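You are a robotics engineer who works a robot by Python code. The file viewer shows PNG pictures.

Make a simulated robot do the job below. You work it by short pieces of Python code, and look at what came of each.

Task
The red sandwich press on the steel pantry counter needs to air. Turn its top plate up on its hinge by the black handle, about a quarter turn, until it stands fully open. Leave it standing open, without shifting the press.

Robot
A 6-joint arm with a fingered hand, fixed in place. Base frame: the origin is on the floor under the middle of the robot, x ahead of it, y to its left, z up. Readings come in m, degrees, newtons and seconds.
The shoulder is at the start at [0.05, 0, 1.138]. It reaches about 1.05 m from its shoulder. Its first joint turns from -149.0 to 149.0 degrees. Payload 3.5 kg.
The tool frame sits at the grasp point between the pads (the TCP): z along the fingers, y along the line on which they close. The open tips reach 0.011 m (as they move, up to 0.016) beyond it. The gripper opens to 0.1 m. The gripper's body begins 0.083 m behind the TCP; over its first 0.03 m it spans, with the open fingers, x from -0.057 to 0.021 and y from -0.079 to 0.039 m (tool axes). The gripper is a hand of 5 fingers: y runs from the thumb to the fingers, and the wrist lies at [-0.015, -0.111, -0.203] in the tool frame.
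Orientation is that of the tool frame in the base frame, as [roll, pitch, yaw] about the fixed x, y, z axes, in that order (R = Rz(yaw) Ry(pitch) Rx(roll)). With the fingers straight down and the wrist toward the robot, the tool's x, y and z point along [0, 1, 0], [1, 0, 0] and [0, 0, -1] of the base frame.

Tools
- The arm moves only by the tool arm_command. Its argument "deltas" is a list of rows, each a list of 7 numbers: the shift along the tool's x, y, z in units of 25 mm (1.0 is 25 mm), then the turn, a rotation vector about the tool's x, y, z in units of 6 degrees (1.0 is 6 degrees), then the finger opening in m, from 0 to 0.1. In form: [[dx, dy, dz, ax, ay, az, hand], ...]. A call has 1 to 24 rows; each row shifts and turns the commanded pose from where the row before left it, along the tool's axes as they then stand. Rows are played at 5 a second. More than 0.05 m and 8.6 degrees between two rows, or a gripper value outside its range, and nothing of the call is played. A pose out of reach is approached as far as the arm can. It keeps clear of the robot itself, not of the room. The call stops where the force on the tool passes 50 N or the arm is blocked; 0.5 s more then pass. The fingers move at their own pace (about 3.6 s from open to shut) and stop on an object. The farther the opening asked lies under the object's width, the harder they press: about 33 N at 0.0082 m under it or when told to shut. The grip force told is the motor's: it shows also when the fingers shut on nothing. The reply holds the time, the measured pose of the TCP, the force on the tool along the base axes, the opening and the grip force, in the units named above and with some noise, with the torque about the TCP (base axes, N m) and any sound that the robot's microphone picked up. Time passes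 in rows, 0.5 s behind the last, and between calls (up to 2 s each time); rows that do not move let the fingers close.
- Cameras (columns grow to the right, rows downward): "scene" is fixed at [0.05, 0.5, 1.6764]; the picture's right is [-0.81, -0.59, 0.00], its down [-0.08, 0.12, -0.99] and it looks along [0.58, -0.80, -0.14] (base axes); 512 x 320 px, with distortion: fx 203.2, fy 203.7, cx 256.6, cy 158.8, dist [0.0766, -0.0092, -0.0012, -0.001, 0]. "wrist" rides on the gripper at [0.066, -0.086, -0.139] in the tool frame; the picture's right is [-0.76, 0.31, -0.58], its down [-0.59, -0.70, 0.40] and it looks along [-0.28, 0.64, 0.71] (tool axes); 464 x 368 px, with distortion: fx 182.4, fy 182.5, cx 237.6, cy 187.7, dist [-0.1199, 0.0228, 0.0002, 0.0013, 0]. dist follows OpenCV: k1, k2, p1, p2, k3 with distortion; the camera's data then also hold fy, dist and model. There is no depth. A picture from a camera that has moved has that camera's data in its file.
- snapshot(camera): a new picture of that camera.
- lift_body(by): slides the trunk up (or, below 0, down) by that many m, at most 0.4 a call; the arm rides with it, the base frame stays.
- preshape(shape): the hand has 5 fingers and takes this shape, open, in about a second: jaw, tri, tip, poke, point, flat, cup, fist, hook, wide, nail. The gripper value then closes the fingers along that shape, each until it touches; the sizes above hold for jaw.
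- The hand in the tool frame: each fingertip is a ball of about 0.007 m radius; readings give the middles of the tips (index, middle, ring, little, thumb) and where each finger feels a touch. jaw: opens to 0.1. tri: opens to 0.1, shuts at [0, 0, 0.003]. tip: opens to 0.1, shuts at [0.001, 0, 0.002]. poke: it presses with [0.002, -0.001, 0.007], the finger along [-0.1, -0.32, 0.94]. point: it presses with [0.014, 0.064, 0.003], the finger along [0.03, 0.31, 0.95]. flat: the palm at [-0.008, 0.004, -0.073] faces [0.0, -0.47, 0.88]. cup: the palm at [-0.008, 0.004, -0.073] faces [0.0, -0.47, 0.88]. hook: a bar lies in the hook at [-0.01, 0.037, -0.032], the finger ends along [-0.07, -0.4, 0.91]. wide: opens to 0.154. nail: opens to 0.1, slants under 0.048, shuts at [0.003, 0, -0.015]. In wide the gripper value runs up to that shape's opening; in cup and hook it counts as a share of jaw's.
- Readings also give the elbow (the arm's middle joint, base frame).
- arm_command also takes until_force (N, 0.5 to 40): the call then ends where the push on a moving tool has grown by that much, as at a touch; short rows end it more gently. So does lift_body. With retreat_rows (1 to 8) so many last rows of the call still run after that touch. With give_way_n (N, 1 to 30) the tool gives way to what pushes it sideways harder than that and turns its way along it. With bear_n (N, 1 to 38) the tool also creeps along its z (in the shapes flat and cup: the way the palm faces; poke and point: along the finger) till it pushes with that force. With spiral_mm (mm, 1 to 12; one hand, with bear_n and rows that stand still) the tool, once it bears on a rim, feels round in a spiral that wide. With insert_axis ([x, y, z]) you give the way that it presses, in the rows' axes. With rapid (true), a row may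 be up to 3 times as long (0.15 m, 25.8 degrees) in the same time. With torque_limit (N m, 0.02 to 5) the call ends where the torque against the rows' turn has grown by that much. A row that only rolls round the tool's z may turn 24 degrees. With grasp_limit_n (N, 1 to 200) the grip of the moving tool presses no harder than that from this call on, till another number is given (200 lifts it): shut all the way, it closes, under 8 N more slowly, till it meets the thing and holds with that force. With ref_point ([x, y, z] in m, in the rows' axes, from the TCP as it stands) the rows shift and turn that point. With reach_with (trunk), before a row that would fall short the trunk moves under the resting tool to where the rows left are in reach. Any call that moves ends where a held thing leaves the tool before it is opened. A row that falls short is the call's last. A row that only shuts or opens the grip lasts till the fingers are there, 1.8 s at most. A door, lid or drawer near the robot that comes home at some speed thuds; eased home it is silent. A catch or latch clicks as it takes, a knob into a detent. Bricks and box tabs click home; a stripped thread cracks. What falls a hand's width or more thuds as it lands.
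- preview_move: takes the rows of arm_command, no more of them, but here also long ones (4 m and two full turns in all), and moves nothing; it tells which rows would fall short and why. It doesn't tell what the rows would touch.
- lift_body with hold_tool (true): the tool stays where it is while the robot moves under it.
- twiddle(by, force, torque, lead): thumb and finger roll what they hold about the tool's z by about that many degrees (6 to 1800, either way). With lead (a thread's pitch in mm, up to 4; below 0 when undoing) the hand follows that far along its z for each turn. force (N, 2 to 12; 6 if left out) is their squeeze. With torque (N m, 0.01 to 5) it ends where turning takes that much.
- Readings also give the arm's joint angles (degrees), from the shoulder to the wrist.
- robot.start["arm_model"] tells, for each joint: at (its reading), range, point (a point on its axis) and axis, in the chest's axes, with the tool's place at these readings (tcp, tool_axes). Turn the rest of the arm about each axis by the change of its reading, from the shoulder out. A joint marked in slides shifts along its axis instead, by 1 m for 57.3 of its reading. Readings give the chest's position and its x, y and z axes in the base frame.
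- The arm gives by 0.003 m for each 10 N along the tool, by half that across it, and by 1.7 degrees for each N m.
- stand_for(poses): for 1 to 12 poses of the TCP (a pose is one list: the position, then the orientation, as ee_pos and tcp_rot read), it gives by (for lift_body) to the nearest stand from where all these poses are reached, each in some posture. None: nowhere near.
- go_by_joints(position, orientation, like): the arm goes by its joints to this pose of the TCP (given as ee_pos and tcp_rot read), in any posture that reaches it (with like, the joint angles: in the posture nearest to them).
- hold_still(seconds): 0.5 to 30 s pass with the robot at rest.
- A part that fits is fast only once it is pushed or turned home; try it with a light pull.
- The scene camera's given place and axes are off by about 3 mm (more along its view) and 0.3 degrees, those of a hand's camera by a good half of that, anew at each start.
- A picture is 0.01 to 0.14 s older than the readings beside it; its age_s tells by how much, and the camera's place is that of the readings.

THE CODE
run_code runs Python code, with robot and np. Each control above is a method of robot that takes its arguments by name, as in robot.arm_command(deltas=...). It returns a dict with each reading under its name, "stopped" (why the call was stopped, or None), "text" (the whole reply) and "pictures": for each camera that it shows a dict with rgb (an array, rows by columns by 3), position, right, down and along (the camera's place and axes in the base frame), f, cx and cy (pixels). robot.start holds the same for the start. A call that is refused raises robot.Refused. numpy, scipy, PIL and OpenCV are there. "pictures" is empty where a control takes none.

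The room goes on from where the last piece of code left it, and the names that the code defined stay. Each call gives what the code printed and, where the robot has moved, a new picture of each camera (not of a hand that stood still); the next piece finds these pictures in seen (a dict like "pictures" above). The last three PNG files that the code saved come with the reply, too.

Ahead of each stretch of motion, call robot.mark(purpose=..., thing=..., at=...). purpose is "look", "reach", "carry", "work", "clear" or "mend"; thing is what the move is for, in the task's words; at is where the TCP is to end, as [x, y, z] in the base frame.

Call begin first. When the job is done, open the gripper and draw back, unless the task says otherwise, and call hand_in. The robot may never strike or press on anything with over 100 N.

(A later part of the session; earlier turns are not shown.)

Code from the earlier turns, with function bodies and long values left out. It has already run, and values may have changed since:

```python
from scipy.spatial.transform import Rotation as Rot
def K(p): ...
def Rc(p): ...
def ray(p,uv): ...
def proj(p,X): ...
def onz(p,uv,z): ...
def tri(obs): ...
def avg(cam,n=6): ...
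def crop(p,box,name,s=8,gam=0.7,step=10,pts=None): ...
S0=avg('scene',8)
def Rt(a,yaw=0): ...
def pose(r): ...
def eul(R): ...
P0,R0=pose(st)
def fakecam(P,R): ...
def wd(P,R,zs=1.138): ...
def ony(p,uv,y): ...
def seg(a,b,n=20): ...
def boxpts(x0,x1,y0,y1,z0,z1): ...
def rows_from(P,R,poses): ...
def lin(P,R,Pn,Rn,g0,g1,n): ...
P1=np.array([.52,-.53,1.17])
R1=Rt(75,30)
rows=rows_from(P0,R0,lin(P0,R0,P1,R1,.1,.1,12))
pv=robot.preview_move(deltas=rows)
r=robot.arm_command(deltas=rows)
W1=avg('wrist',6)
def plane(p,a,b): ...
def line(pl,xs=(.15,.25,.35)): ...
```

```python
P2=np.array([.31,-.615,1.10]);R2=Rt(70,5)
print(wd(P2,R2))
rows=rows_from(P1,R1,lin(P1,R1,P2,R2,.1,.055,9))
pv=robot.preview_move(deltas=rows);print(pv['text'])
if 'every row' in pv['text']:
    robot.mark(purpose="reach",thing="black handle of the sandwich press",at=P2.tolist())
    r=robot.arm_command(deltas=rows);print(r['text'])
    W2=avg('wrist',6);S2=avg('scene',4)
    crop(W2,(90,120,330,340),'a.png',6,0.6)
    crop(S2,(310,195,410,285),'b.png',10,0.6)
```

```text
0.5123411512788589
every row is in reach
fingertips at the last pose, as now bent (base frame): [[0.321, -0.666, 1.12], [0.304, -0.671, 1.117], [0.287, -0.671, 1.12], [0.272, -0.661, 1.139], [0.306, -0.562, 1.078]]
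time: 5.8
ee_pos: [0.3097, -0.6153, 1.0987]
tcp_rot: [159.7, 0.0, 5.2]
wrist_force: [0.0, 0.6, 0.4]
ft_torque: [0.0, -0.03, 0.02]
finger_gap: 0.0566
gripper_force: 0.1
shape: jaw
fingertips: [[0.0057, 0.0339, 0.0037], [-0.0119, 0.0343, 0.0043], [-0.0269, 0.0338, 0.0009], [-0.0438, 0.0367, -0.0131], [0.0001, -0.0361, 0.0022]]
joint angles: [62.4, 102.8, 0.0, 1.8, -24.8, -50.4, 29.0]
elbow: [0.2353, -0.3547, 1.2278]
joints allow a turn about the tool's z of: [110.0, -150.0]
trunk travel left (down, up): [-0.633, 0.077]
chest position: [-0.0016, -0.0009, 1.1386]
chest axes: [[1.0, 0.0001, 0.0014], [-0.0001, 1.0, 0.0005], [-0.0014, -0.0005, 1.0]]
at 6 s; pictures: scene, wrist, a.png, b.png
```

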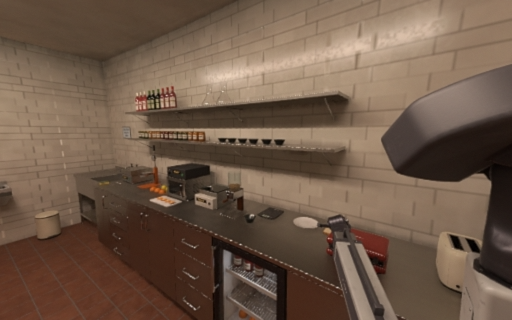

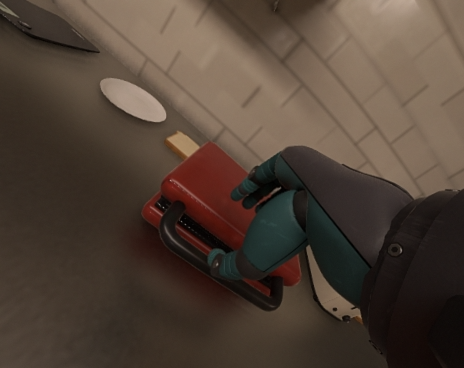

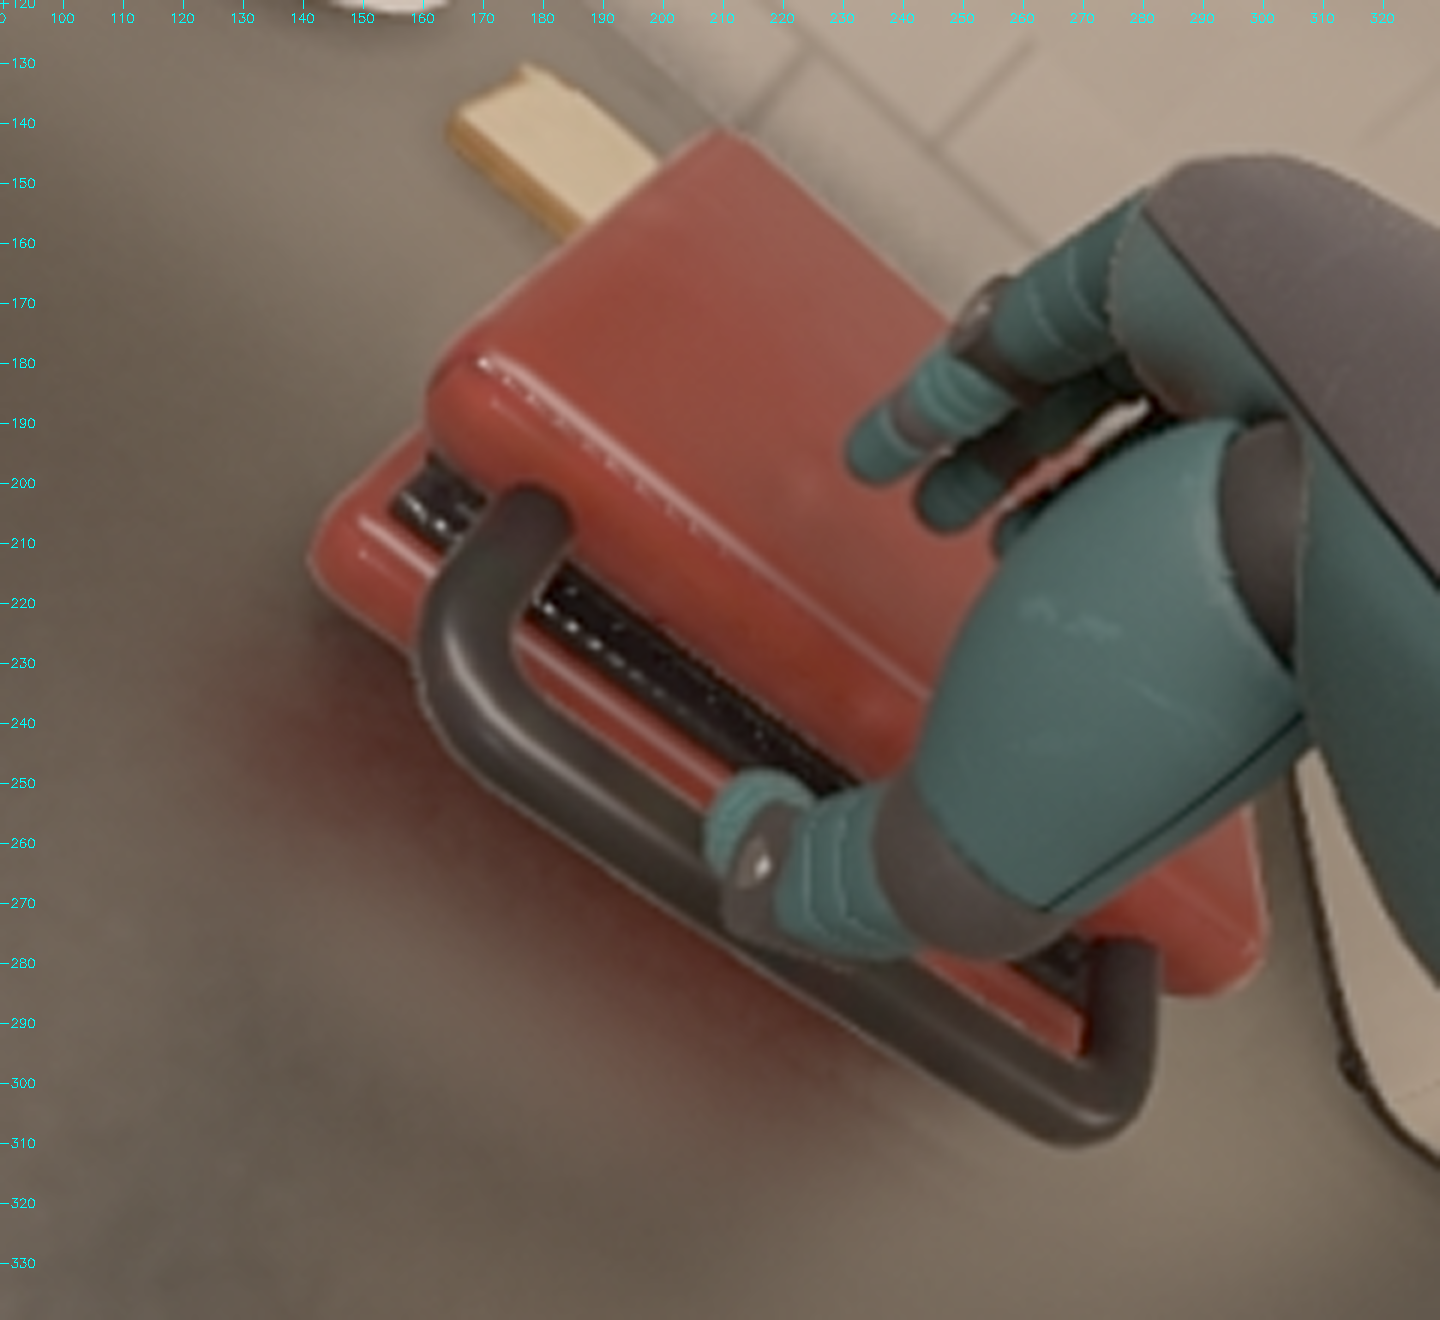

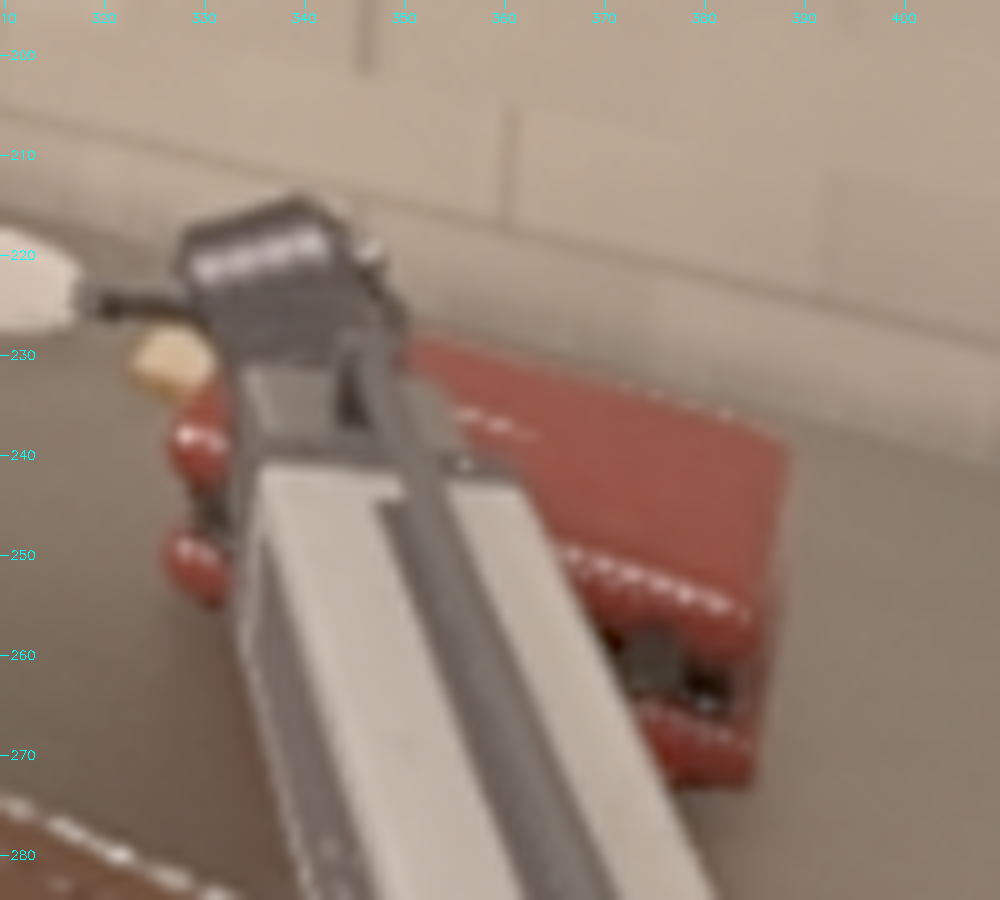

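```python
from scipy.optimize import least_squares
def c2(X,Y): return (90+X/6-.5,120+Y/6-.5)
def c1(X,Y): return (200+X/7-.5,210+Y/7-.5)
def c0(X,Y): return (310+X/14-.5,215+Y/14-.5)
sil=[(W2,c2(*q)) for q in [(452,555),(425,605),(416,660),(435,728),(490,790),(600,866),(700,932),(850,1030),(1000,1122),(1070,1146),(1130,1126),(1157,1060),(1161,980),(1090,1040),(1040,1042),(930,972),(700,810),(600,738),(535,690),(512,640),(545,575)]]
sil+=[(W1,c1(*q)) for q in [(425,622),(393,690),(385,760),(410,840),(500,968),(595,1100),(700,1100),(600,968),(500,835),(463,750),(490,668)]]
def tube(q):
    xc,hw,yb,z,yaw,rad,rc=q[:7]
    t=np.linspace(0,np.pi/2,60)
    h=np.vstack([np.c_[np.linspace(0,hw-rc,150),np.zeros(150)],np.c_[hw-rc+rc*np.sin(t),-rc+rc*np.cos(t)],np.c_[np.full(60,hw),np.linspace(-rc,-.07,60)]])
    h=np.vstack([h,h*[-1,1]]);c,s=np.cos(yaw),np.sin(yaw)
    return np.c_[xc+c*h[:,0]-s*h[:,1],yb+s*h[:,0]+c*h[:,1],np.full(len(h),z)]
def dist(p,uv,T):
    d=ray(p,uv);return np.linalg.norm(np.cross(T-p['position'],d),axis=1).min()
def f(q):
    T=tube(q);return [dist(p,uv,T)-q[5] for p,uv in sil]
s=least_squares(f,[.247,.11,-.64,1.0,0,.01,.03],diff_step=1e-4);q=s.x;print(q.round(4),np.round(s.fun*1000,1))
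# lid: rounded box
lid=[(W2,c2(*a)) for a in [(426,400),(450,355),(520,290),(620,200),(700,135),(722,128),(750,142),(850,228),(940,312),(1252,830),(1266,920),(1250,978),(1200,996)]]
lid+=[(W1,c1(*a)) for a in [(740,285),(820,395),(960,585),(1025,680),(1040,760),(1043,950),(1043,1090)]]
lid+=[(S0,c0(*a)) for a in [(238,340),(300,235),(390,138),(600,190),(900,272),(1104,355),(1085,470)]]
def sdf(X,b):
    c,s=np.cos(q[4]),np.sin(q[4]);D=X-[b[0],b[1],b[2]];L=np.c_[c*D[:,0]+s*D[:,1],-s*D[:,0]+c*D[:,1],D[:,2]]
    e=np.abs(L)-(np.array(b[3:6])-b[6]);return np.linalg.norm(np.maximum(e,0),axis=1)+np.minimum(e.max(1),0)-b[6]
def g(b):
    o=[sdf(p['position']+np.outer(np.arange(.15,1.9,.0005),ray(p,uv)),b).min()*(.4 if p is S0 else 1) for p,uv in lid]
    return o
s2=least_squares(g,[.247,-.81,1.008,.145,.115,.022,.015],diff_step=1e-4);b=s2.x;print(b.round(4),np.round(s2.fun*1000,1))
T=tube(q)[::8]
crop(S0,(310,215,400,285),'a.png',10,0.6,pts=proj(S0,T))
crop(W2,(120,120,330,330),'b.png',5,0.6,pts=proj(W2,np.vstack([T,boxpts(b[0]-b[3],b[0]+b[3],b[1]-b[4],b[1]+b[4],b[2]-b[5],b[2]+b[5])])))
print('plate',tri([(S0,(305.8,222)),(W2,(133,100.5))]))
```

```text
[ 0.2485  0.1072 -0.6346  1.0026  0.0144  0.0104  0.0312] [ 0.5 -0.1  0.1 -0.2 -1.6 -1.5 -1.3 -0.4  0.  -1.  -0.7 -0.9  1.  -1.2
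  0.3  0.3  2.1  2.6  1.1 -0.5 -0.8 -0.8 -0.1  1.6  1.3  1.7  2.9 -1.9
 -1.8 -1.7 -1.   2. ]
[ 0.2511 -0.8027  0.9616  0.1488  0.1102  0.0732  0.0137] [-1.1  0.4  0.5  0.8  0.   1.9  2.9  3.2  1.4 -0.4 -0.5  0.9 -0.6 -1.1
 -1.6 -1.6 -3.3 -1.3  0.1 -0.1 -2.  -2.  -0.3  0.4  0.1  1.8  0.3]
plate (array([ 0.61116923, -0.91704806,  0.97637296]), [array([-0. ,  0.2]), array([ 0.3, -0.5])])
at 6 s; pictures: a.png, b.png
```

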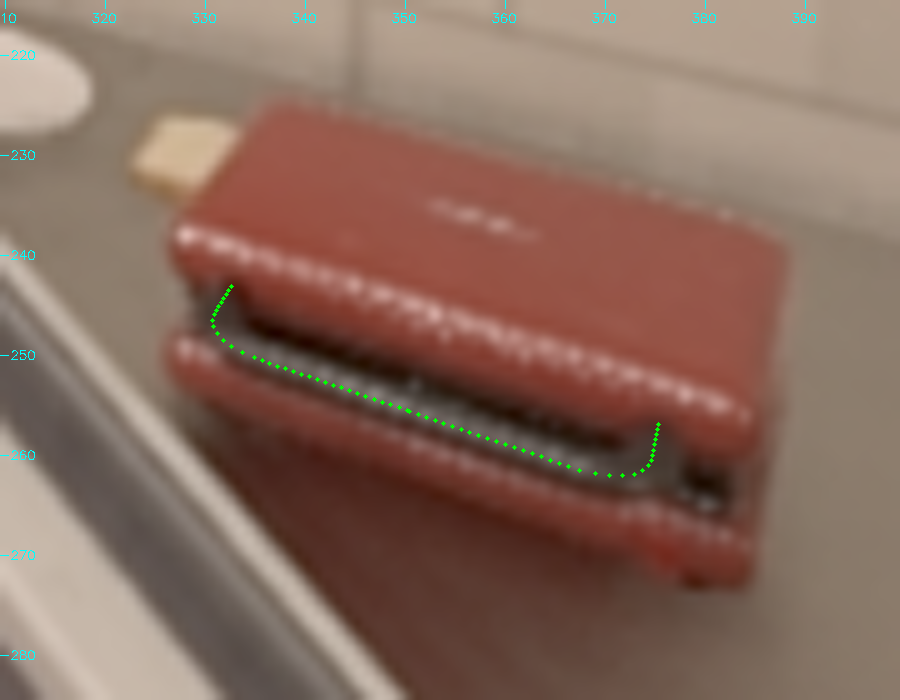

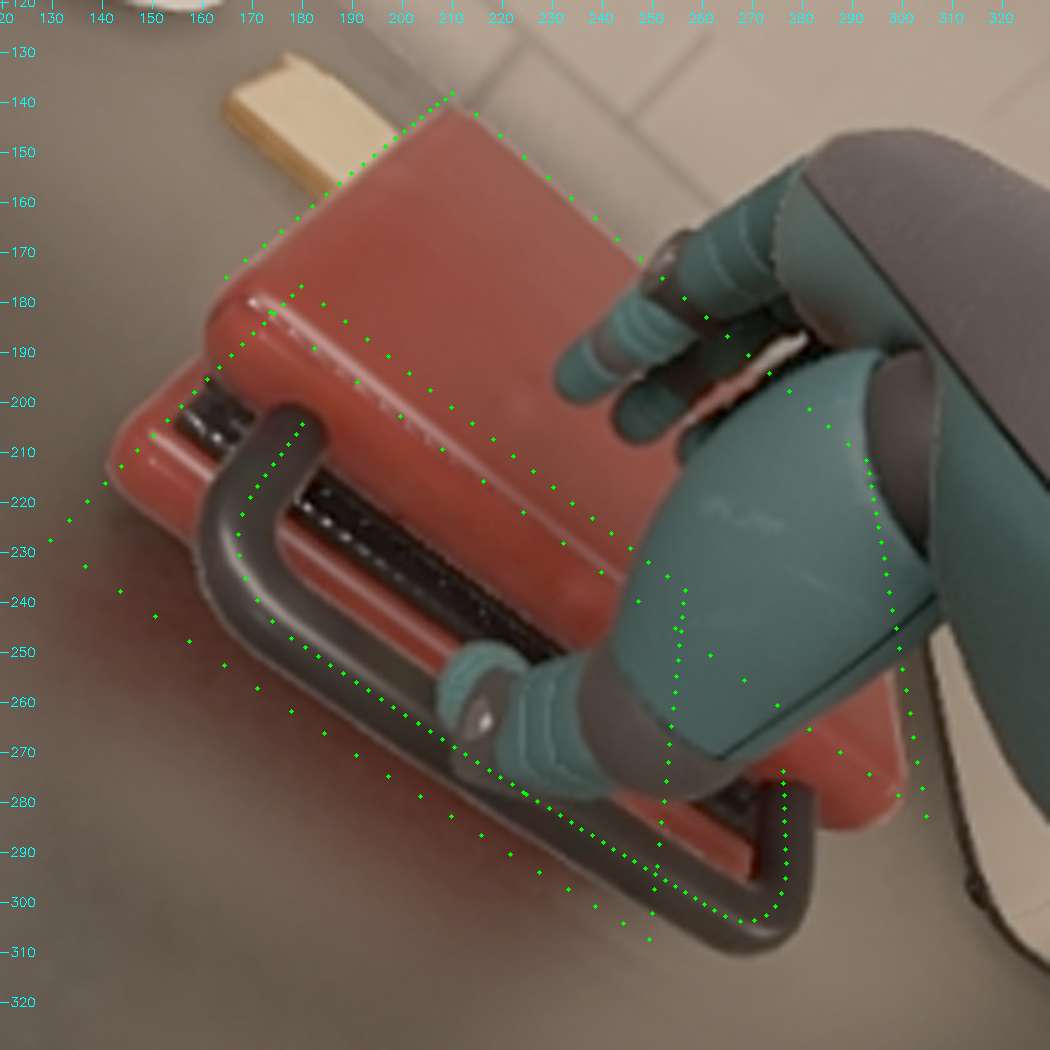

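```python
Pm,Rm=pose(r)
tips=np.array(r['fingertips'])@Rm.T+Pm
print(proj(W2,tips).round(1), c2(877,455),c2(946,503),c2(760,822))
print(W1['position'],fakecam(P1,R1)['position'],W2['position'],fakecam(P2,R2)['position'])
print(np.degrees(Rot.from_matrix(Rc(W1)@Rc(fakecam(P1,R1)).T).as_rotvec()),np.degrees(Rot.from_matrix(Rc(W2)@Rc(fakecam(P2,R2)).T).as_rotvec()))
sil0=[(S0,c0(*a)) for a in [(330,505),(420,545),(560,595),(700,645),(850,695),(272,450)]]
def adj(p,dr,dp):
    o=dict(p);M=Rc(p)@Rot.from_rotvec(dr).as_matrix();o['right'],o['down'],o['along']=M.T;o['position']=p['position']+Rc(p)@dp;return o
def f2(x):
    qq=x[:7];bb=np.r_[qq[0],x[7],x[8]-.022,x[9],x[10],.022,x[11]];e=x[12:]
    cams={id(S0):adj(S0,e[0:3]*.004,e[3:6]*.003),id(W1):adj(W1,e[6:9]*.003+e[12:15]*.002,e[9:12]*.002),id(W2):adj(W2,e[6:9]*.003+e[15:18]*.002,e[9:12]*.002)}
    T=tube(qq)
    o=[(dist(cams[id(p)],uv,T)-qq[5])/(.003 if p is S0 else .0008) for p,uv in sil+sil0]
    global q; q=qq
    bb[0]=qq[0]-np.sin(qq[4])*(bb[1]-qq[2])
    o+=[sdf(cams[id(p)]['position']+np.outer(np.arange(.15,.8,.001)+(1.1 if p is S0 else 0),ray(cams[id(p)],uv)),bb).min()/(.004 if p is S0 else .0012) for p,uv in lid]
    return np.r_[o,e]
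x0=np.r_[.247,.11,-.64,1.0,0,.01,.03,-.805,1.033,.148,.11,.015,np.zeros(18)]
sc=np.r_[np.full(12,.002),np.ones(18)]
def jac(x):
    J=[]
    for i in range(len(x)):
        d=np.zeros(len(x));d[i]=sc[i]*.1;J.append((f2(x+d)-f2(x-d))/(2*d[i]))
    return np.array(J).T
s=least_squares(f2,x0,jac=jac,x_scale=sc,max_nfev=15);print(s.x[:12].round(4),s.x[12:].round(1),s.fun.round(1));q=s.x[:7];XF=s.x
print(np.sqrt(np.diag(np.linalg.inv(s.jac.T@s.jac)))[:12].round(4))
```

```text
[[236.6 197.2]
 [248.5 206.2]
 [260.2 213.1]
 [280.3 215.5]
 [217.1 261.4]] (235.66666666666666, 195.33333333333331) (247.16666666666666, 203.33333333333331) (216.16666666666669, 256.5)
[ 0.5195 -0.3961  1.2843] [ 0.51659969 -0.39461119  1.28285897] [ 0.3646 -0.483   1.2012] [ 0.36331822 -0.48151107  1.20206231]
[-0.06727507  0.2701877   0.00248948] [-0.13972433  0.00856609  0.14183051]
[ 0.2475  0.1061 -0.6332  1.0064  0.0099  0.0104  0.0297 -0.8     1.0391
  0.1479  0.1114  0.0172] [ 0.2 -0.3 -0.1 -0.1  0.  -0.   0.2  0.3 -1.2  1.1  0.7  0.1  1.   0.3
 -0.5 -0.9 -0.1 -0.3] [-0.4 -0.8  0.2  0.6 -0.3 -0.1 -0.1  0.5  0.8 -1.  -0.9 -1.3  1.  -1.5
 -0.5 -0.8  0.9  1.3  0.1 -0.7 -0.3  0.3 -0.   1.  -0.1 -0.   0.9  0.4
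  0.  -0.2 -0.4  1.3 -0.8 -0.2 -0.1 -0.   0.1  0.9 -0.6 -0.2 -0.2  0.5
  0.   0.7 -0.   0.4 -0.8 -0.5 -0.4  0.7 -0.3  0.2  0.   0.5 -0.6 -0.6
  0.6  0.5 -0.3 -0.3 -0.5 -0.2 -0.3  0.5 -0.1  0.2 -0.3 -0.1 -0.1  0.
 -0.   0.2  0.3 -1.2  1.1  0.7  0.1  1.   0.3 -0.5 -0.9 -0.1 -0.3]
[0.0021 0.001  0.0028 0.0026 0.0054 0.0002 0.0013 0.0043 0.003  0.0015
 0.0019 0.0032]
at 6 s; pictures: none, as the robot has not moved
```

```python
YAW=0.5
B0=np.array([.255,-.634,1.005]);A0=63;bt=np.array([0,0,-.007])
Rg=Rt(A0,YAW);Pg=B0-Rg@bt
R3=Rt(68,YAW);P3=B0-R3@np.array([0,0,.026])
n=5;ctrl=P3-R3[:,2]*.03+[.008,-.003,0]
poses=[]
for t in np.arange(1,n+1)/n:
    poses.append(((1-t)**2*P2+2*t*(1-t)*ctrl+t*t*P3,Rt(70-2*t,5+(YAW-5)*t),.047))
poses2=lin(P3,R3,Pg,Rg,.047,.047,5)
print([round(wd(p,R),3) for p,R,_ in poses+poses2])
pv=robot.preview_move(deltas=rows_from(P2,R2,poses+poses2));print(pv['text'])
if 'every row' in pv['text']:
    robot.mark(purpose="reach",thing="black handle of the sandwich press",at=Pg.tolist())
    r=robot.arm_command(deltas=rows_from(P2,R2,poses));print(r['ee_pos'],r['wrist_force'],r['stopped']);r3=r
    r=robot.arm_command(deltas=rows_from(P3,R3,poses2),until_force=4);print(r['text'])
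    W4=avg('wrist',5)
    crop(W4,(40,60,330,340),'a.png',5,0.6,pts=proj(W4,tube(q)[::8]))
```

```text
[np.float64(0.501), np.float64(0.493), np.float64(0.488), np.float64(0.485), np.float64(0.485), np.float64(0.485), np.float64(0.484), np.float64(0.484), np.float64(0.484), np.float64(0.484)]
every row is in reach
fingertips at the last pose, as now bent (base frame): [[0.262, -0.669, 1.011], [0.245, -0.67, 1.012], [0.229, -0.669, 1.015], [0.213, -0.665, 1.028], [0.255, -0.607, 0.981]]
[0.2556, -0.624, 1.0315] [0.0, 0.5, 0.2] None
time: 9.9
ee_pos: [0.2551, -0.639, 1.0004]
tcp_rot: [153.1, -0.1, 0.3]
wrist_force: [0.4, -0.3, 0.3]
ft_torque: [0.02, 0.0, -0.01]
finger_gap: 0.0475
gripper_force: 0.0
shape: jaw
fingertips: [[0.0062, 0.0315, 0.0048], [-0.0115, 0.0299, 0.0043], [-0.0269, 0.0318, 0.0012], [-0.0425, 0.0297, -0.0131], [0.0006, -0.0309, 0.0031]]
joint angles: [67.0, 89.2, 0.0, 0.3, -39.0, -33.4, 44.4]
elbow: [0.2032, -0.3544, 1.1336]
joints allow a turn about the tool's z of: [140.0, 0.0]
trunk travel left (down, up): [-0.633, 0.077]
chest position: [-0.0017, -0.001, 1.1381]
chest axes: [[1.0, 0.0, 0.0015], [0.0, 1.0, 0.0004], [-0.0015, -0.0004, 1.0]]
at 10 s; pictures: scene, wrist, a.png
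```

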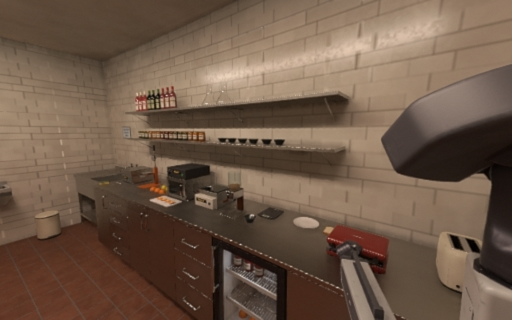

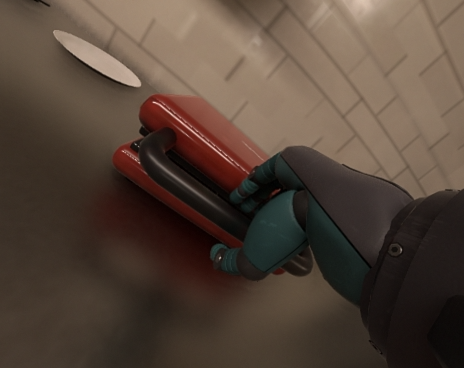

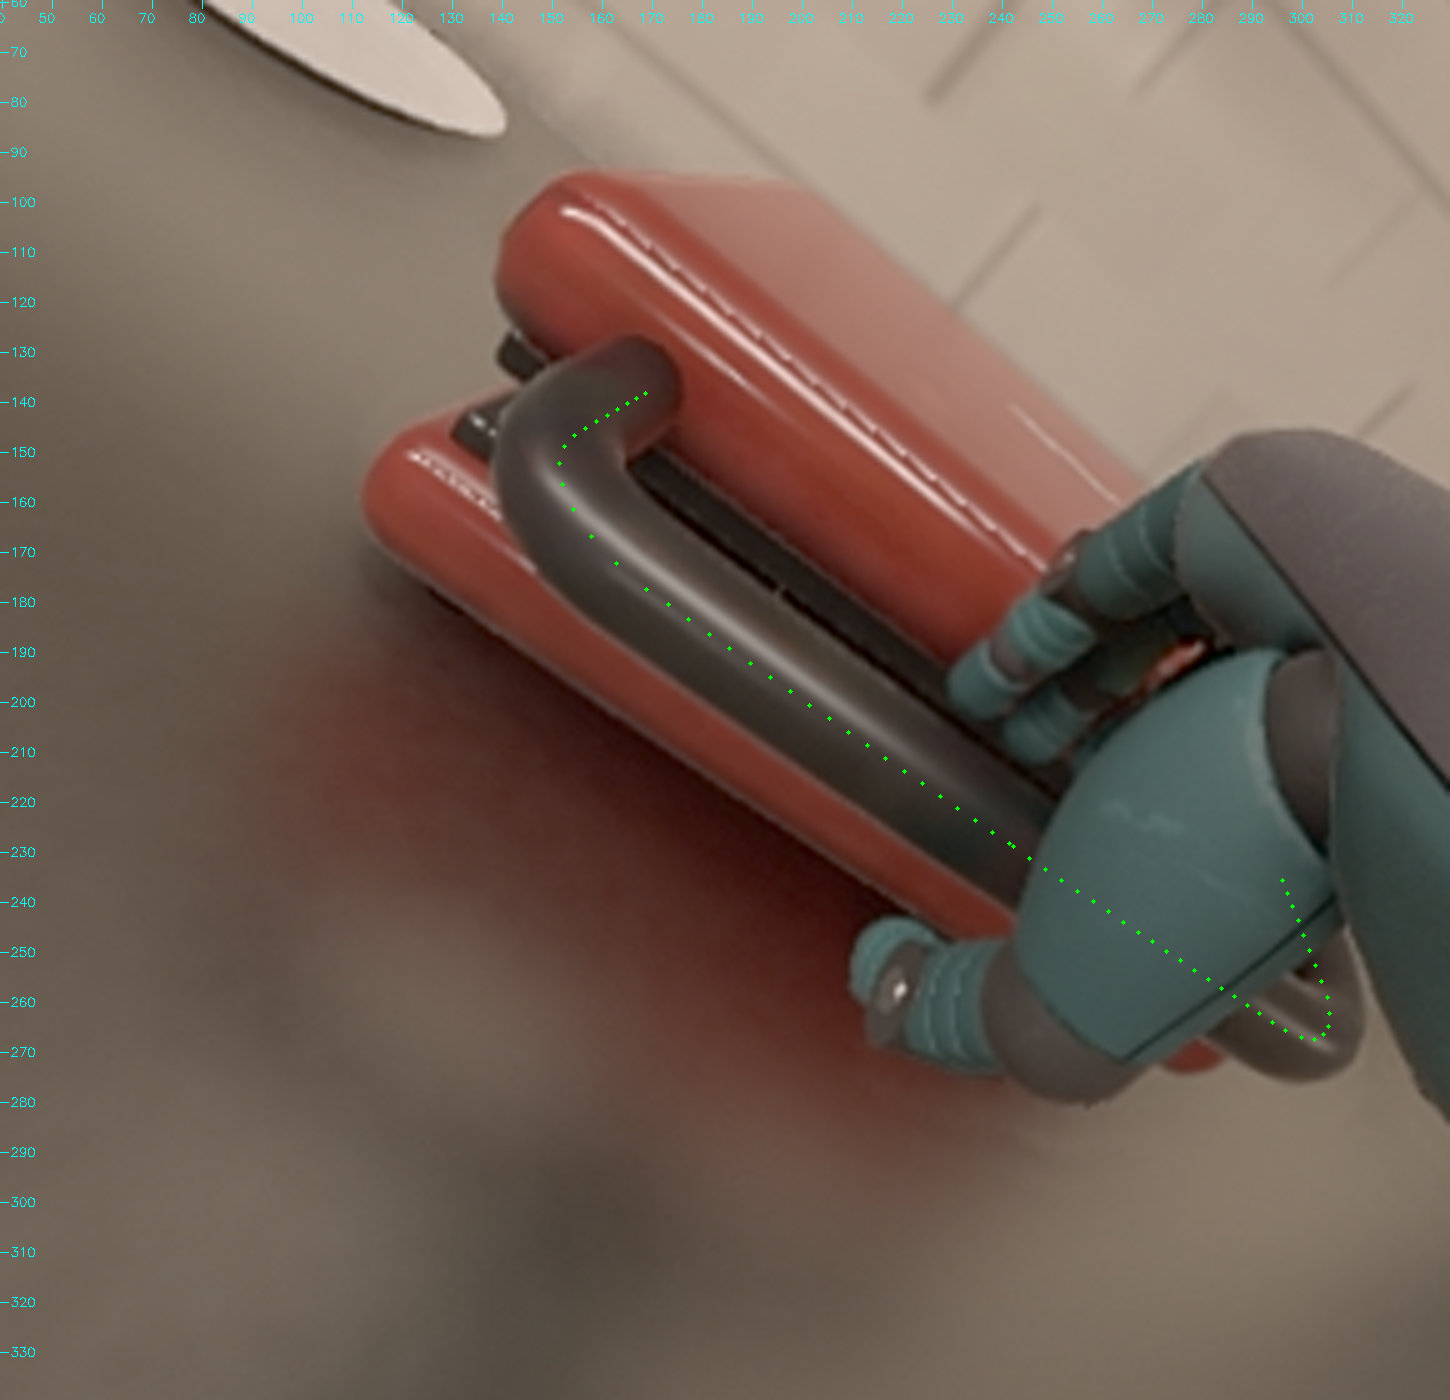

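```python
def c4(X,Y): return (40+X/5-.5,60+Y/5-.5)
sil+=[(W4,c4(*a)) for a in [(570,360),(505,418),(493,475),(525,555),(600,628),(750,728),(900,830),(1010,906),(1040,792),(900,686),(780,593),(680,517),(1260,1064),(1305,1080),(1350,1060),(1362,1005)]]
lid+=[(W4,c4(*a)) for a in [(497,270),(515,215),(580,170),(700,177),(800,186),(950,316),(1130,470)]]
def f2(x):
    qq=x[:7];bb=np.r_[qq[0],x[7],x[8]-.022,x[9],x[10],.022,x[11]];e=x[12:]
    cams={id(S0):adj(S0,e[0:3]*.004,e[3:6]*.003)}
    for i,W in enumerate((W1,W2,W4)): cams[id(W)]=adj(W,e[6:9]*.003+e[12+6*i:15+6*i]*.002,e[9:12]*.002+e[15+6*i:18+6*i]*.0005)
    T=tube(qq)
    o=[(dist(cams[id(p)],uv,T)-qq[5])/(.003 if p is S0 else .0008 if p is not W4 else .0005) for p,uv in sil+sil0]
    global q,CAMS; q=qq;CAMS=cams
    bb[0]=qq[0]-np.sin(qq[4])*(bb[1]-qq[2])
    o+=[sdf(cams[id(p)]['position']+np.outer(np.arange(.1,.8,.001)+(1.1 if p is S0 else 0),ray(cams[id(p)],uv)),bb).min()/(.004 if p is S0 else .0012) for p,uv in lid]
    return np.r_[o,e]
x0=np.r_[XF[:12],np.zeros(30)];sc=np.r_[np.full(12,.002),np.ones(30)]
s=least_squares(f2,x0,jac=jac,x_scale=sc,max_nfev=12);print(s.x[:12].round(4),s.x[12:].round(1),np.abs(s.fun).max());XF=s.x;f2(XF)
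Pm,Rm=pose(r)
Bm=np.array([.255,q[2],q[3]]);print('bar in tool',Rm.T@(Bm-Pm))
print('lower plate corner',tri([(CAMS[id(W2)],c2(393,497)),(CAMS[id(W4)],c4(458,421))]))
X=tri([(CAMS[id(W2)],c2(393,497)),(CAMS[id(W4)],c4(458,421))])[0]
print('upper plate corner',ony(CAMS[id(W4)],c4(497,358),X[1]))
print(r3['ee_pos'],P3)
```

```text
[ 0.247   0.1059 -0.6334  1.0081  0.0098  0.0104  0.0293 -0.801   1.0409
  0.1482  0.1124  0.0179] [ 0.3 -0.2 -0.2 -0.1 -0.1 -0.   0.9  0.8 -1.2  1.4  0.8 -0.5  0.8  0.4
 -0.5  0.5 -0.3  0.3 -0.2  0.2 -0.2  0.4  0.   0.5 -0.  -0.  -0.1 -0.5
  0.5 -0.9] 1.8287654969684446
bar in tool [-5.74361886e-05 -1.48493050e-03 -9.37575069e-03]
lower plate corner (array([ 0.38623892, -0.70565655,  0.96830595]), [array([0.1, 0. ]), array([-0.1, -0. ])])
upper plate corner [ 0.38560153 -0.70565655  0.98800485]
[0.2556, -0.624, 1.0315] [ 0.25491501 -0.6242606   1.02910678]
at 10 s; pictures: none, as the robot has not moved
```

```python
robot.mark(purpose="reach",thing="black handle of the sandwich press",at=Pg.tolist())
r=robot.arm_command(deltas=[[0,0,0,0,0,0,0.0]]*3,grasp_limit_n=10);print(r['text']);r5=r
W5=avg('wrist',5)
crop(W5,(90,80,330,300),'a.png',5,0.6,pts=proj(W5,tube(q)[::8]))
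```

```text
time: 12.8
ee_pos: [0.2555, -0.639, 1.0004]
tcp_rot: [153.1, 0.1, 0.5]
wrist_force: [0.3, -2.6, -0.4]
mean force: [0.17, -1.19, 0.08]
ft_torque: [0.0, 0.05, 0.09]
finger_gap: 0.0109
gripper_force: 9.9
shape: jaw
fingertips: [[0.0054, 0.0108, 0.0036], [-0.0102, 0.0081, 0.0039], [-0.027, 0.0103, -0.0003], [-0.0426, 0.0124, -0.011], [0.0, -0.0174, 0.0032]]
touch: [[0.0058, 0.0073, -0.0054], [-0.0116, 0.0066, -0.0004], [-0.0263, 0.0067, -0.0019], [-0.0435, 0.0069, -0.0095], [-0.0005, -0.0124, -0.0011]]
joint angles: [67.0, 89.2, 0.0, 0.4, -38.9, -33.3, 44.2]
elbow: [0.2032, -0.3549, 1.1335]
joints allow a turn about the tool's z of: [140.0, 0.0]
trunk travel left (down, up): [-0.633, 0.077]
chest position: [-0.0016, -0.0013, 1.1381]
chest axes: [[1.0, 0.0, 0.0014], [0.0, 1.0, 0.0007], [-0.0014, -0.0007, 1.0]]
at 13 s; pictures: scene, wrist, a.png
```

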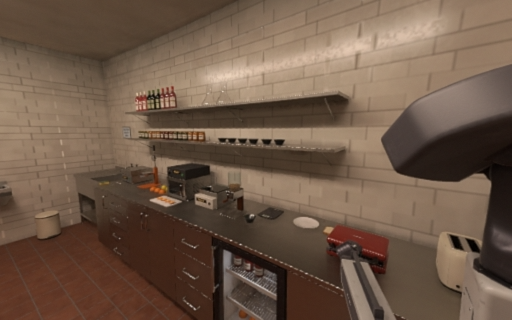

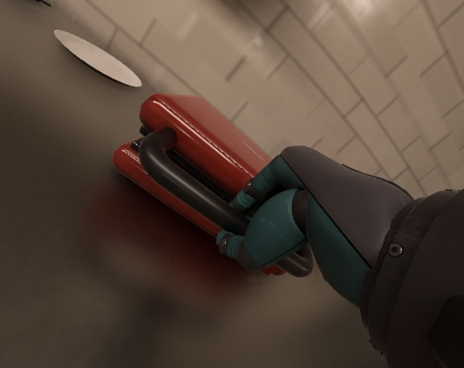

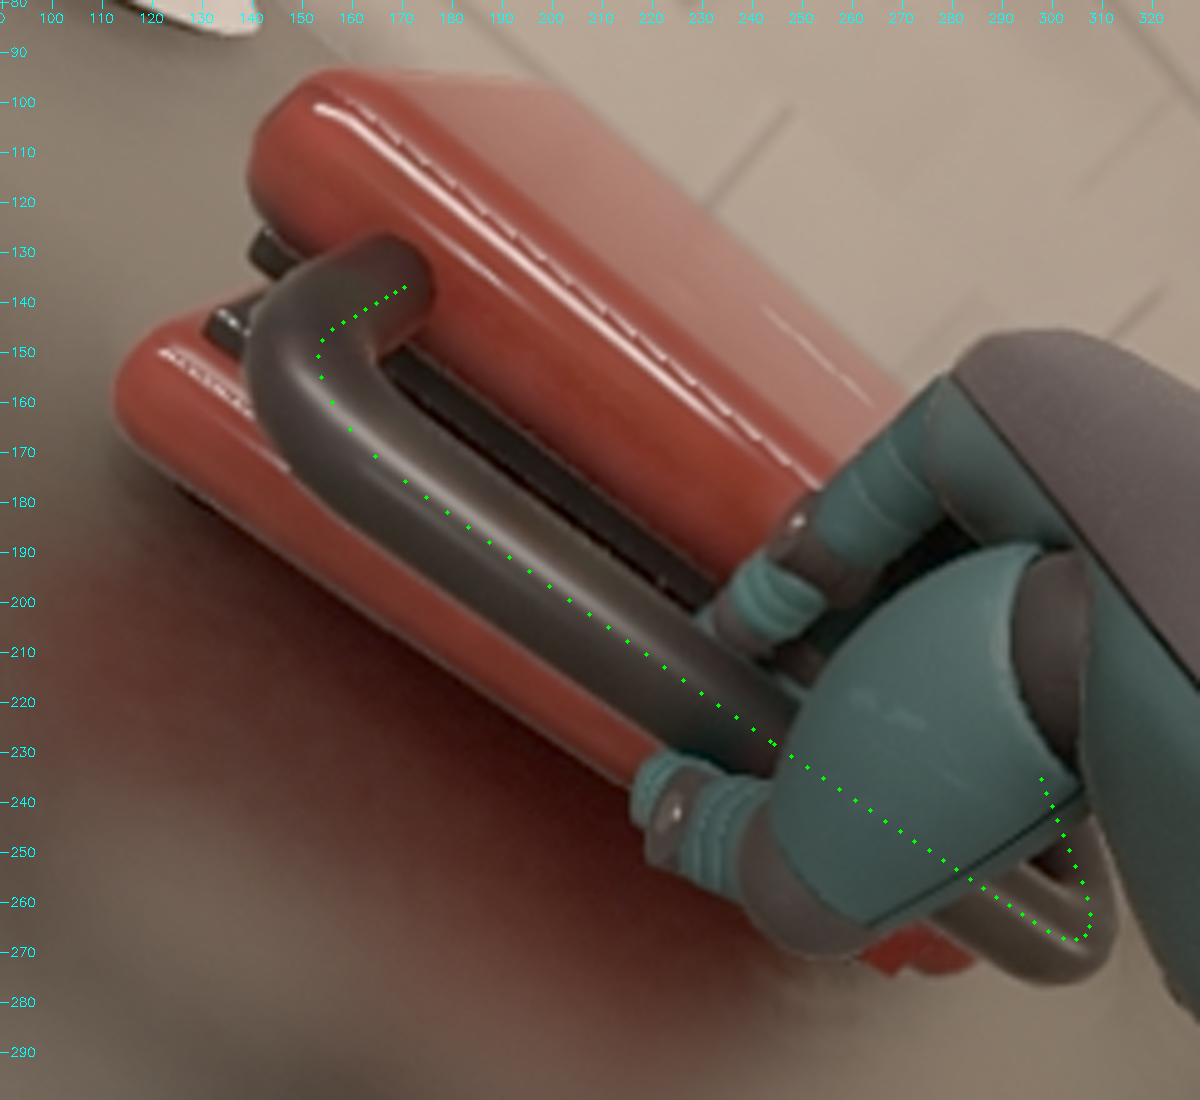

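```python
bt=np.array([0,-.003,-.007])
Bc=Pg+Rg@bt   # commanded-frame bar
Pm,Rm=pose(r5);off=Pm-Pg;print('bar',Bc+off,off)
ax=Rot.from_euler('z',YAW,degrees=True).apply([1,0,0])
H=np.array([.2575,-.907,.978])-off
def barat(th,H=H): return H+Rot.from_rotvec(ax*np.radians(th)).apply(Bc-H)
def aof(th): return 63-28*th/100
def arc(ths,H=H,g=0.0):
    return [(barat(t,H)-Rt(aof(t),YAW)@bt,Rt(aof(t),YAW),g) for t in ths]
print([round(wd(p,R),3) for p,R,_ in arc(range(0,111,6))])
poses=arc(np.arange(1,25,1.0))
rows=rows_from(Pg,Rg,poses)
pv=robot.preview_move(deltas=rows);print(pv['text'])
if 'every row' in pv['text']:
    robot.mark(purpose="work",thing="top plate of the sandwich press, by its black handle",at=poses[-1][0].tolist())
    r=robot.arm_command(deltas=rows,until_force=16);print(r['text']);r6=r
    Pc,Rcm,_=poses[-1];print(Pc)
    W6=avg('wrist',5);S6=avg('scene',5)
    crop(W6,(90,80,340,340),'a.png',5,0.6)
    crop(S6,(310,195,410,285),'b.png',10,0.6)
```

```text
bar [ 0.25544894 -0.63314927  1.00527507] [ 0.00047227 -0.00182219  0.00163705]
[np.float64(0.484), np.float64(0.485), np.float64(0.49), np.float64(0.498), np.float64(0.51), np.float64(0.525), np.float64(0.542), np.float64(0.561), np.float64(0.582), np.float64(0.605), np.float64(0.628), np.float64(0.652), np.float64(0.677), np.float64(0.702), np.float64(0.727), np.float64(0.751), np.float64(0.775), np.float64(0.799), np.float64(0.822)]
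every row is in reach
fingertips at the last pose, as now bent (base frame): [[0.261, -0.683, 1.113], [0.245, -0.681, 1.111], [0.229, -0.682, 1.116], [0.213, -0.677, 1.125], [0.256, -0.66, 1.098]]
time: 18.0
ee_pos: [0.2553, -0.673, 1.1107]
tcp_rot: [146.5, -0.1, 0.4]
wrist_force: [-1.0, 3.8, -2.2]
ft_torque: [-0.02, 0.05, 0.08]
finger_gap: 0.0074
gripper_force: 10.1
shape: jaw
fingertips: [[0.006, 0.0088, 0.0029], [-0.0099, 0.0035, 0.0026], [-0.028, 0.0074, -0.0001], [-0.0433, 0.0099, -0.0108], [0.0009, -0.014, 0.0013]]
touch: [[0.0072, 0.0063, -0.0121], [-0.0096, 0.0027, -0.0056], -, [-0.043, 0.0061, -0.0123], [-0.0002, -0.0143, -0.0073]]
joint angles: [67.7, 99.0, 0.0, 1.8, -37.1, -35.7, 39.2]
elbow: [0.2029, -0.3753, 1.2031]
joints allow a turn about the tool's z of: [150.0, -190.0]
trunk travel left (down, up): [-0.633, 0.077]
chest position: [-0.0017, -0.0008, 1.1381]
chest axes: [[1.0, 0.0, 0.0015], [0.0, 1.0, 0.0002], [-0.0015, -0.0002, 1.0]]
[ 0.25533578 -0.6724768   1.10851122]
at 18 s; pictures: scene, wrist, a.png, b.png
```

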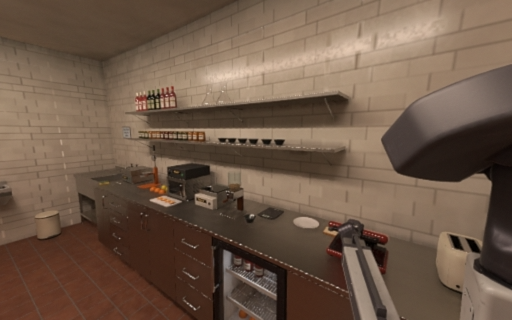

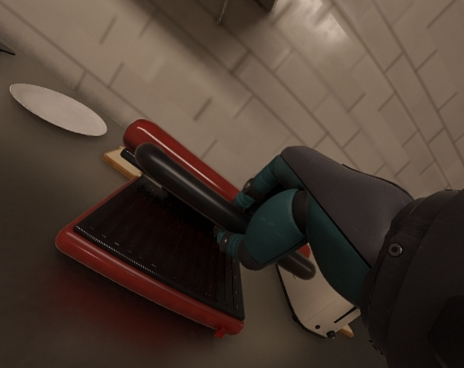

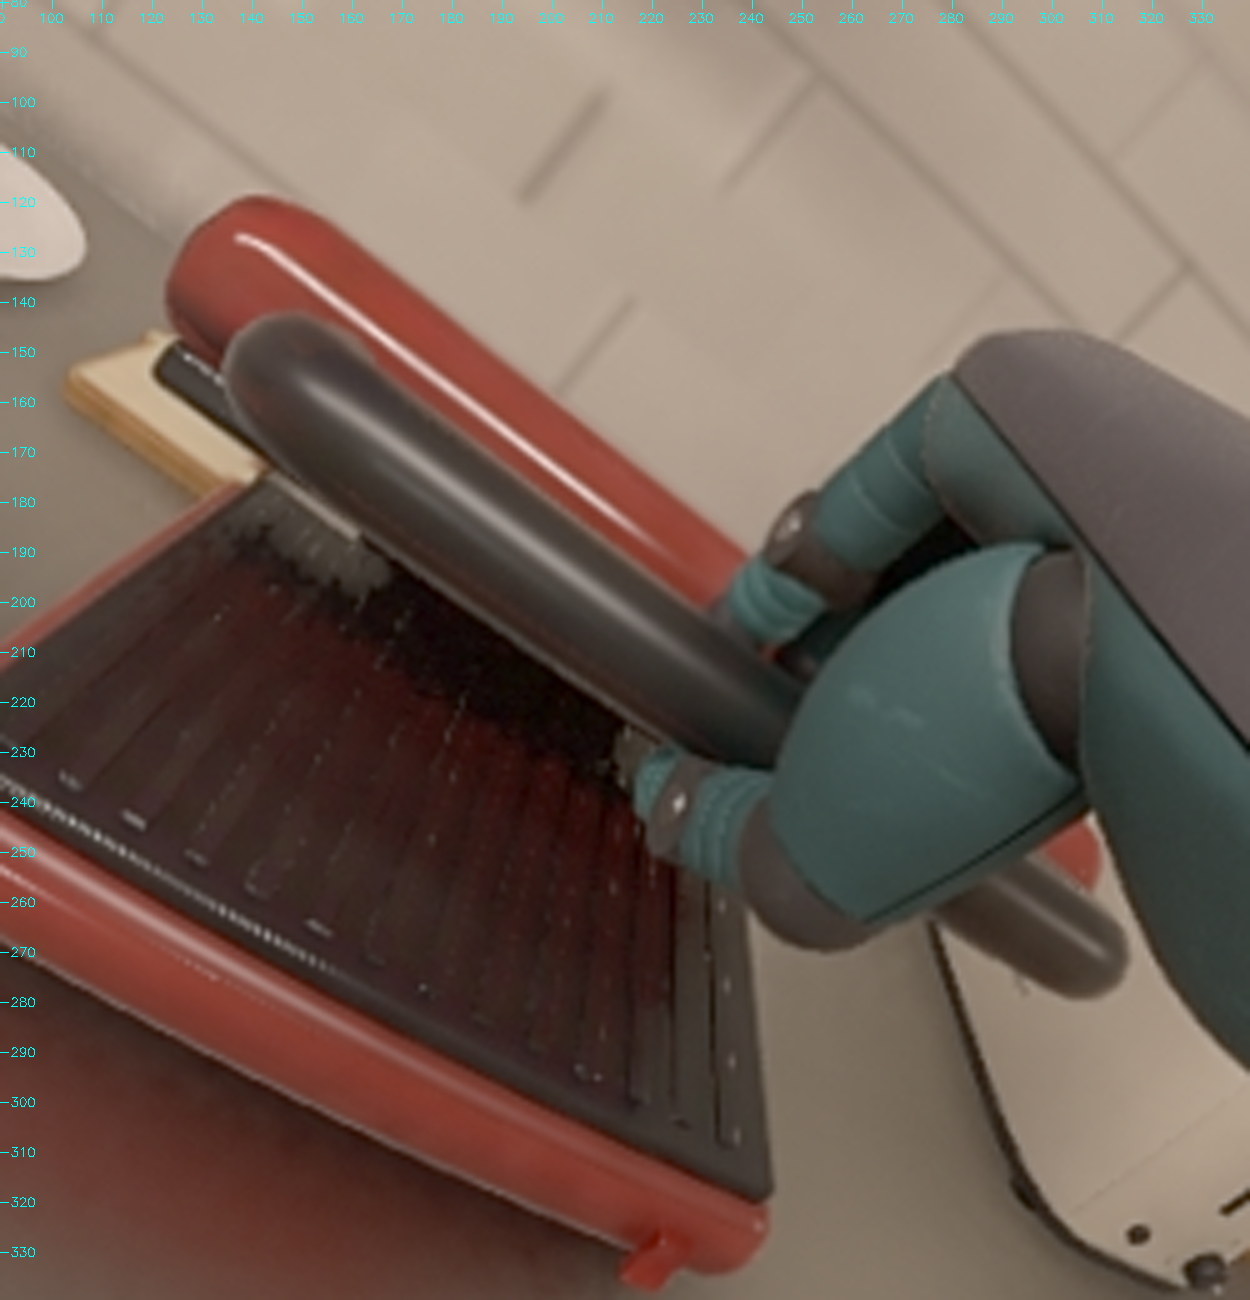

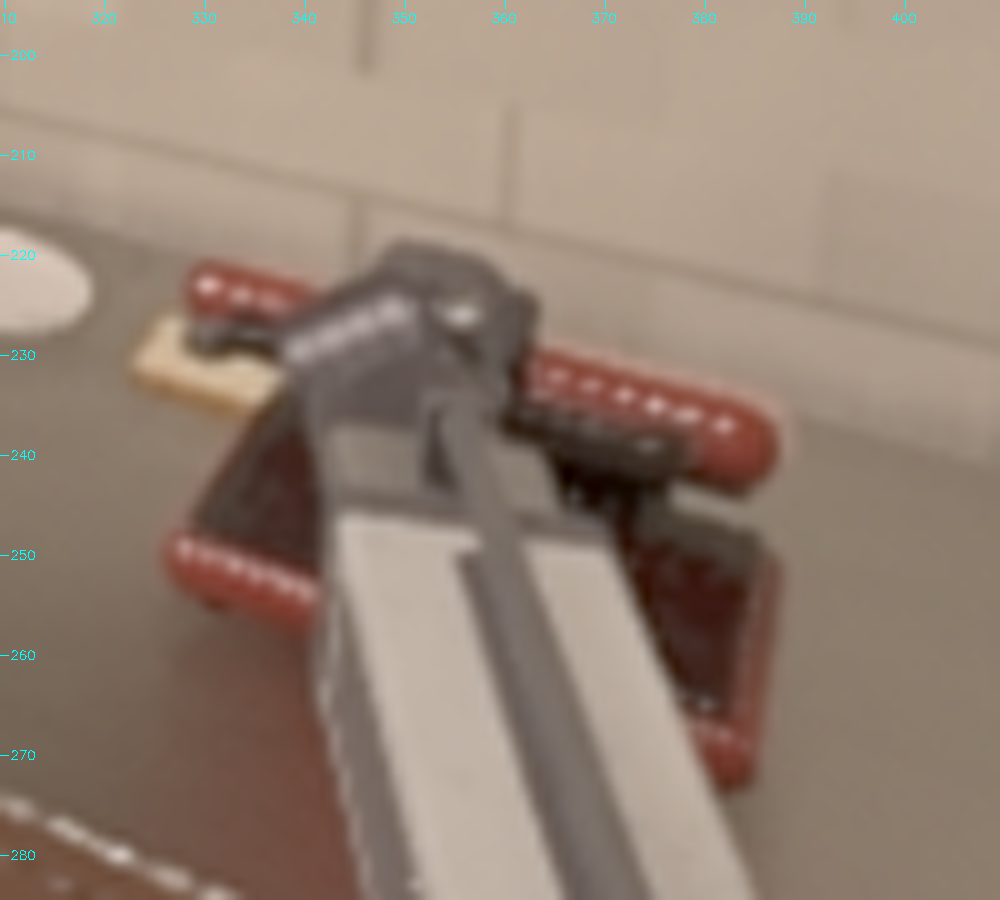

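```python
e=XF[12:]
def cw(W): return adj(W,e[6:9]*.003,e[9:12]*.002)
def cs(S): return adj(S,e[0:3]*.004,e[3:6]*.003)
T0=tube(XF[:7]);Bv=np.array([XF[0],XF[2],XF[3]])
bb=np.r_[XF[0]-np.sin(XF[4])*(XF[7]-XF[2]),XF[7],XF[8]-.022,XF[9],XF[10],.022,XF[11]]
def fitlid(tp,lp,x0):
    def f(x):
        Rr=Rot.from_rotvec(ax*np.radians(x[2]));Bn=np.array([Bv[0]+x[3],x[0],x[1]])
        T=Rr.apply(T0-Bv)+Bn
        o=[(dist(p,uv,T)-XF[5])/sg for p,uv,sg in tp]
        for p,uv,sg in lp:
            X=p['position']+np.outer(np.arange(.1,1.9,.001),ray(p,uv))
            o.append(sdf(Rr.inv().apply(X-Bn)+Bv,bb).min()/sg)
        return np.r_[o,x[3]/.003]
    st_=np.array([.0003,.0003,.2,.0003])
    J=lambda x:np.array([(f(x+d)-f(x-d))/(2*d.sum()) for d in np.diag(st_)]).T
    s=least_squares(f,x0,jac=J,x_scale=st_*10);return s.x,s.fun
def c6(X,Y): return (90+X/5-.5,80+Y/5-.5)
def cS(X,Y): return (310+X/10-.5,195+Y/10-.5)
tp=[(cw(W6),c6(*a),.0005) for a in [(222,375),(240,330),(290,312),(345,335),(450,424),(560,502),(700,605),(790,672),(255,440),(330,510),(480,615),(620,712),(940,922),(1040,985),(1085,998),(1128,955),(1100,902)]]
lp=[(cw(W6),c6(*a),.0012) for a in [(166,295),(190,240),(255,195),(320,215),(500,355),(700,515),(1101,860)]]
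lp+=[(cs(S6),cS(*a),.004) for a in [(205,260),(300,285),(600,362),(750,400),(782,440)]]
x6,res=fitlid(tp,lp,[-.665,1.117,24,0]);print(x6,res.round(1))
tp5=[(cw(W5),c6(*a),.0005) for a in [(320,258),(256,316),(243,372),(275,452),(350,526),(500,627),(650,729),(790,692),(650,585),(530,492),(430,415),(1010,965),(1055,984),(1115,910)]]
lp5=[(cw(W5),c6(*a),.0012) for a in [(247,170),(265,113),(330,68),(450,75),(550,85),(700,215),(880,368)]]
x5,res=fitlid(tp5,lp5,[-.633,1.007,0,0]);print(x5,res.round(1))
for x,rr in((x5,r5),(x6,r6)):
    Pm,Rm=pose(rr);print('in tool',Rm.T@(np.r_[.2555,x[:2]]-Pm))
def hinge(a,b,th):
    c,s=np.cos(np.radians(th)),np.sin(np.radians(th));M=np.array([[c,-s],[s,c]]);return np.linalg.solve(np.eye(2)-M,b-M@a)
for th in(x6[2],23,24,25):print(th,hinge(x5[:2],x6[:2],th))
print('plate back',onz(cw(W6),c6(268,472),.968),onz(cs(S6),cS(757,530),.968),'front',onz(cw(W6),c6(772,1190),.968))
```

```text
[-6.59679035e-01  1.12012753e+00  2.20937702e+01  2.80862550e-04] [-1.7 -0.2  2.   3.1 -0.3  0.8  1.2  1.1 -0.4  1.9  1.7  2.   1.7  1.5
 -0.1 -1.4  0.1 -1.3 -0.4  0.3  0.5  0.6 -0.   0.1  0.5 -1.8 -1.5 -1.2
 -0.7  0.1]
[-6.34937619e-01  1.00781361e+00  6.18659543e-02 -1.41834872e-04] [ 0.7 -1.7  0.4  1.3  1.  -0.3 -0.6 -0.9  0.1  1.   1.4 -1.1  1.5 -1.1
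 -0.2  0.8  0.1 -0.1 -0.3 -0.9  1.3 -0. ]
in tool [ 2.25112694e-05 -2.68485267e-04 -8.44937708e-03]
in tool [ 0.00030945 -0.00590362 -0.01521243]
22.093770215830595 [-0.93495395  1.00060567]
23 [-0.92332859  1.0031666 ]
24 [-0.91150604  1.00577097]
25 [-0.90061599  1.00816991]
plate back [ 0.38739203 -0.91779949  0.968     ] [ 0.11378199 -0.91374713  0.968     ] front [ 0.10761349 -0.70523381  0.968     ]
at 18 s; pictures: none, as the robot has not moved
```

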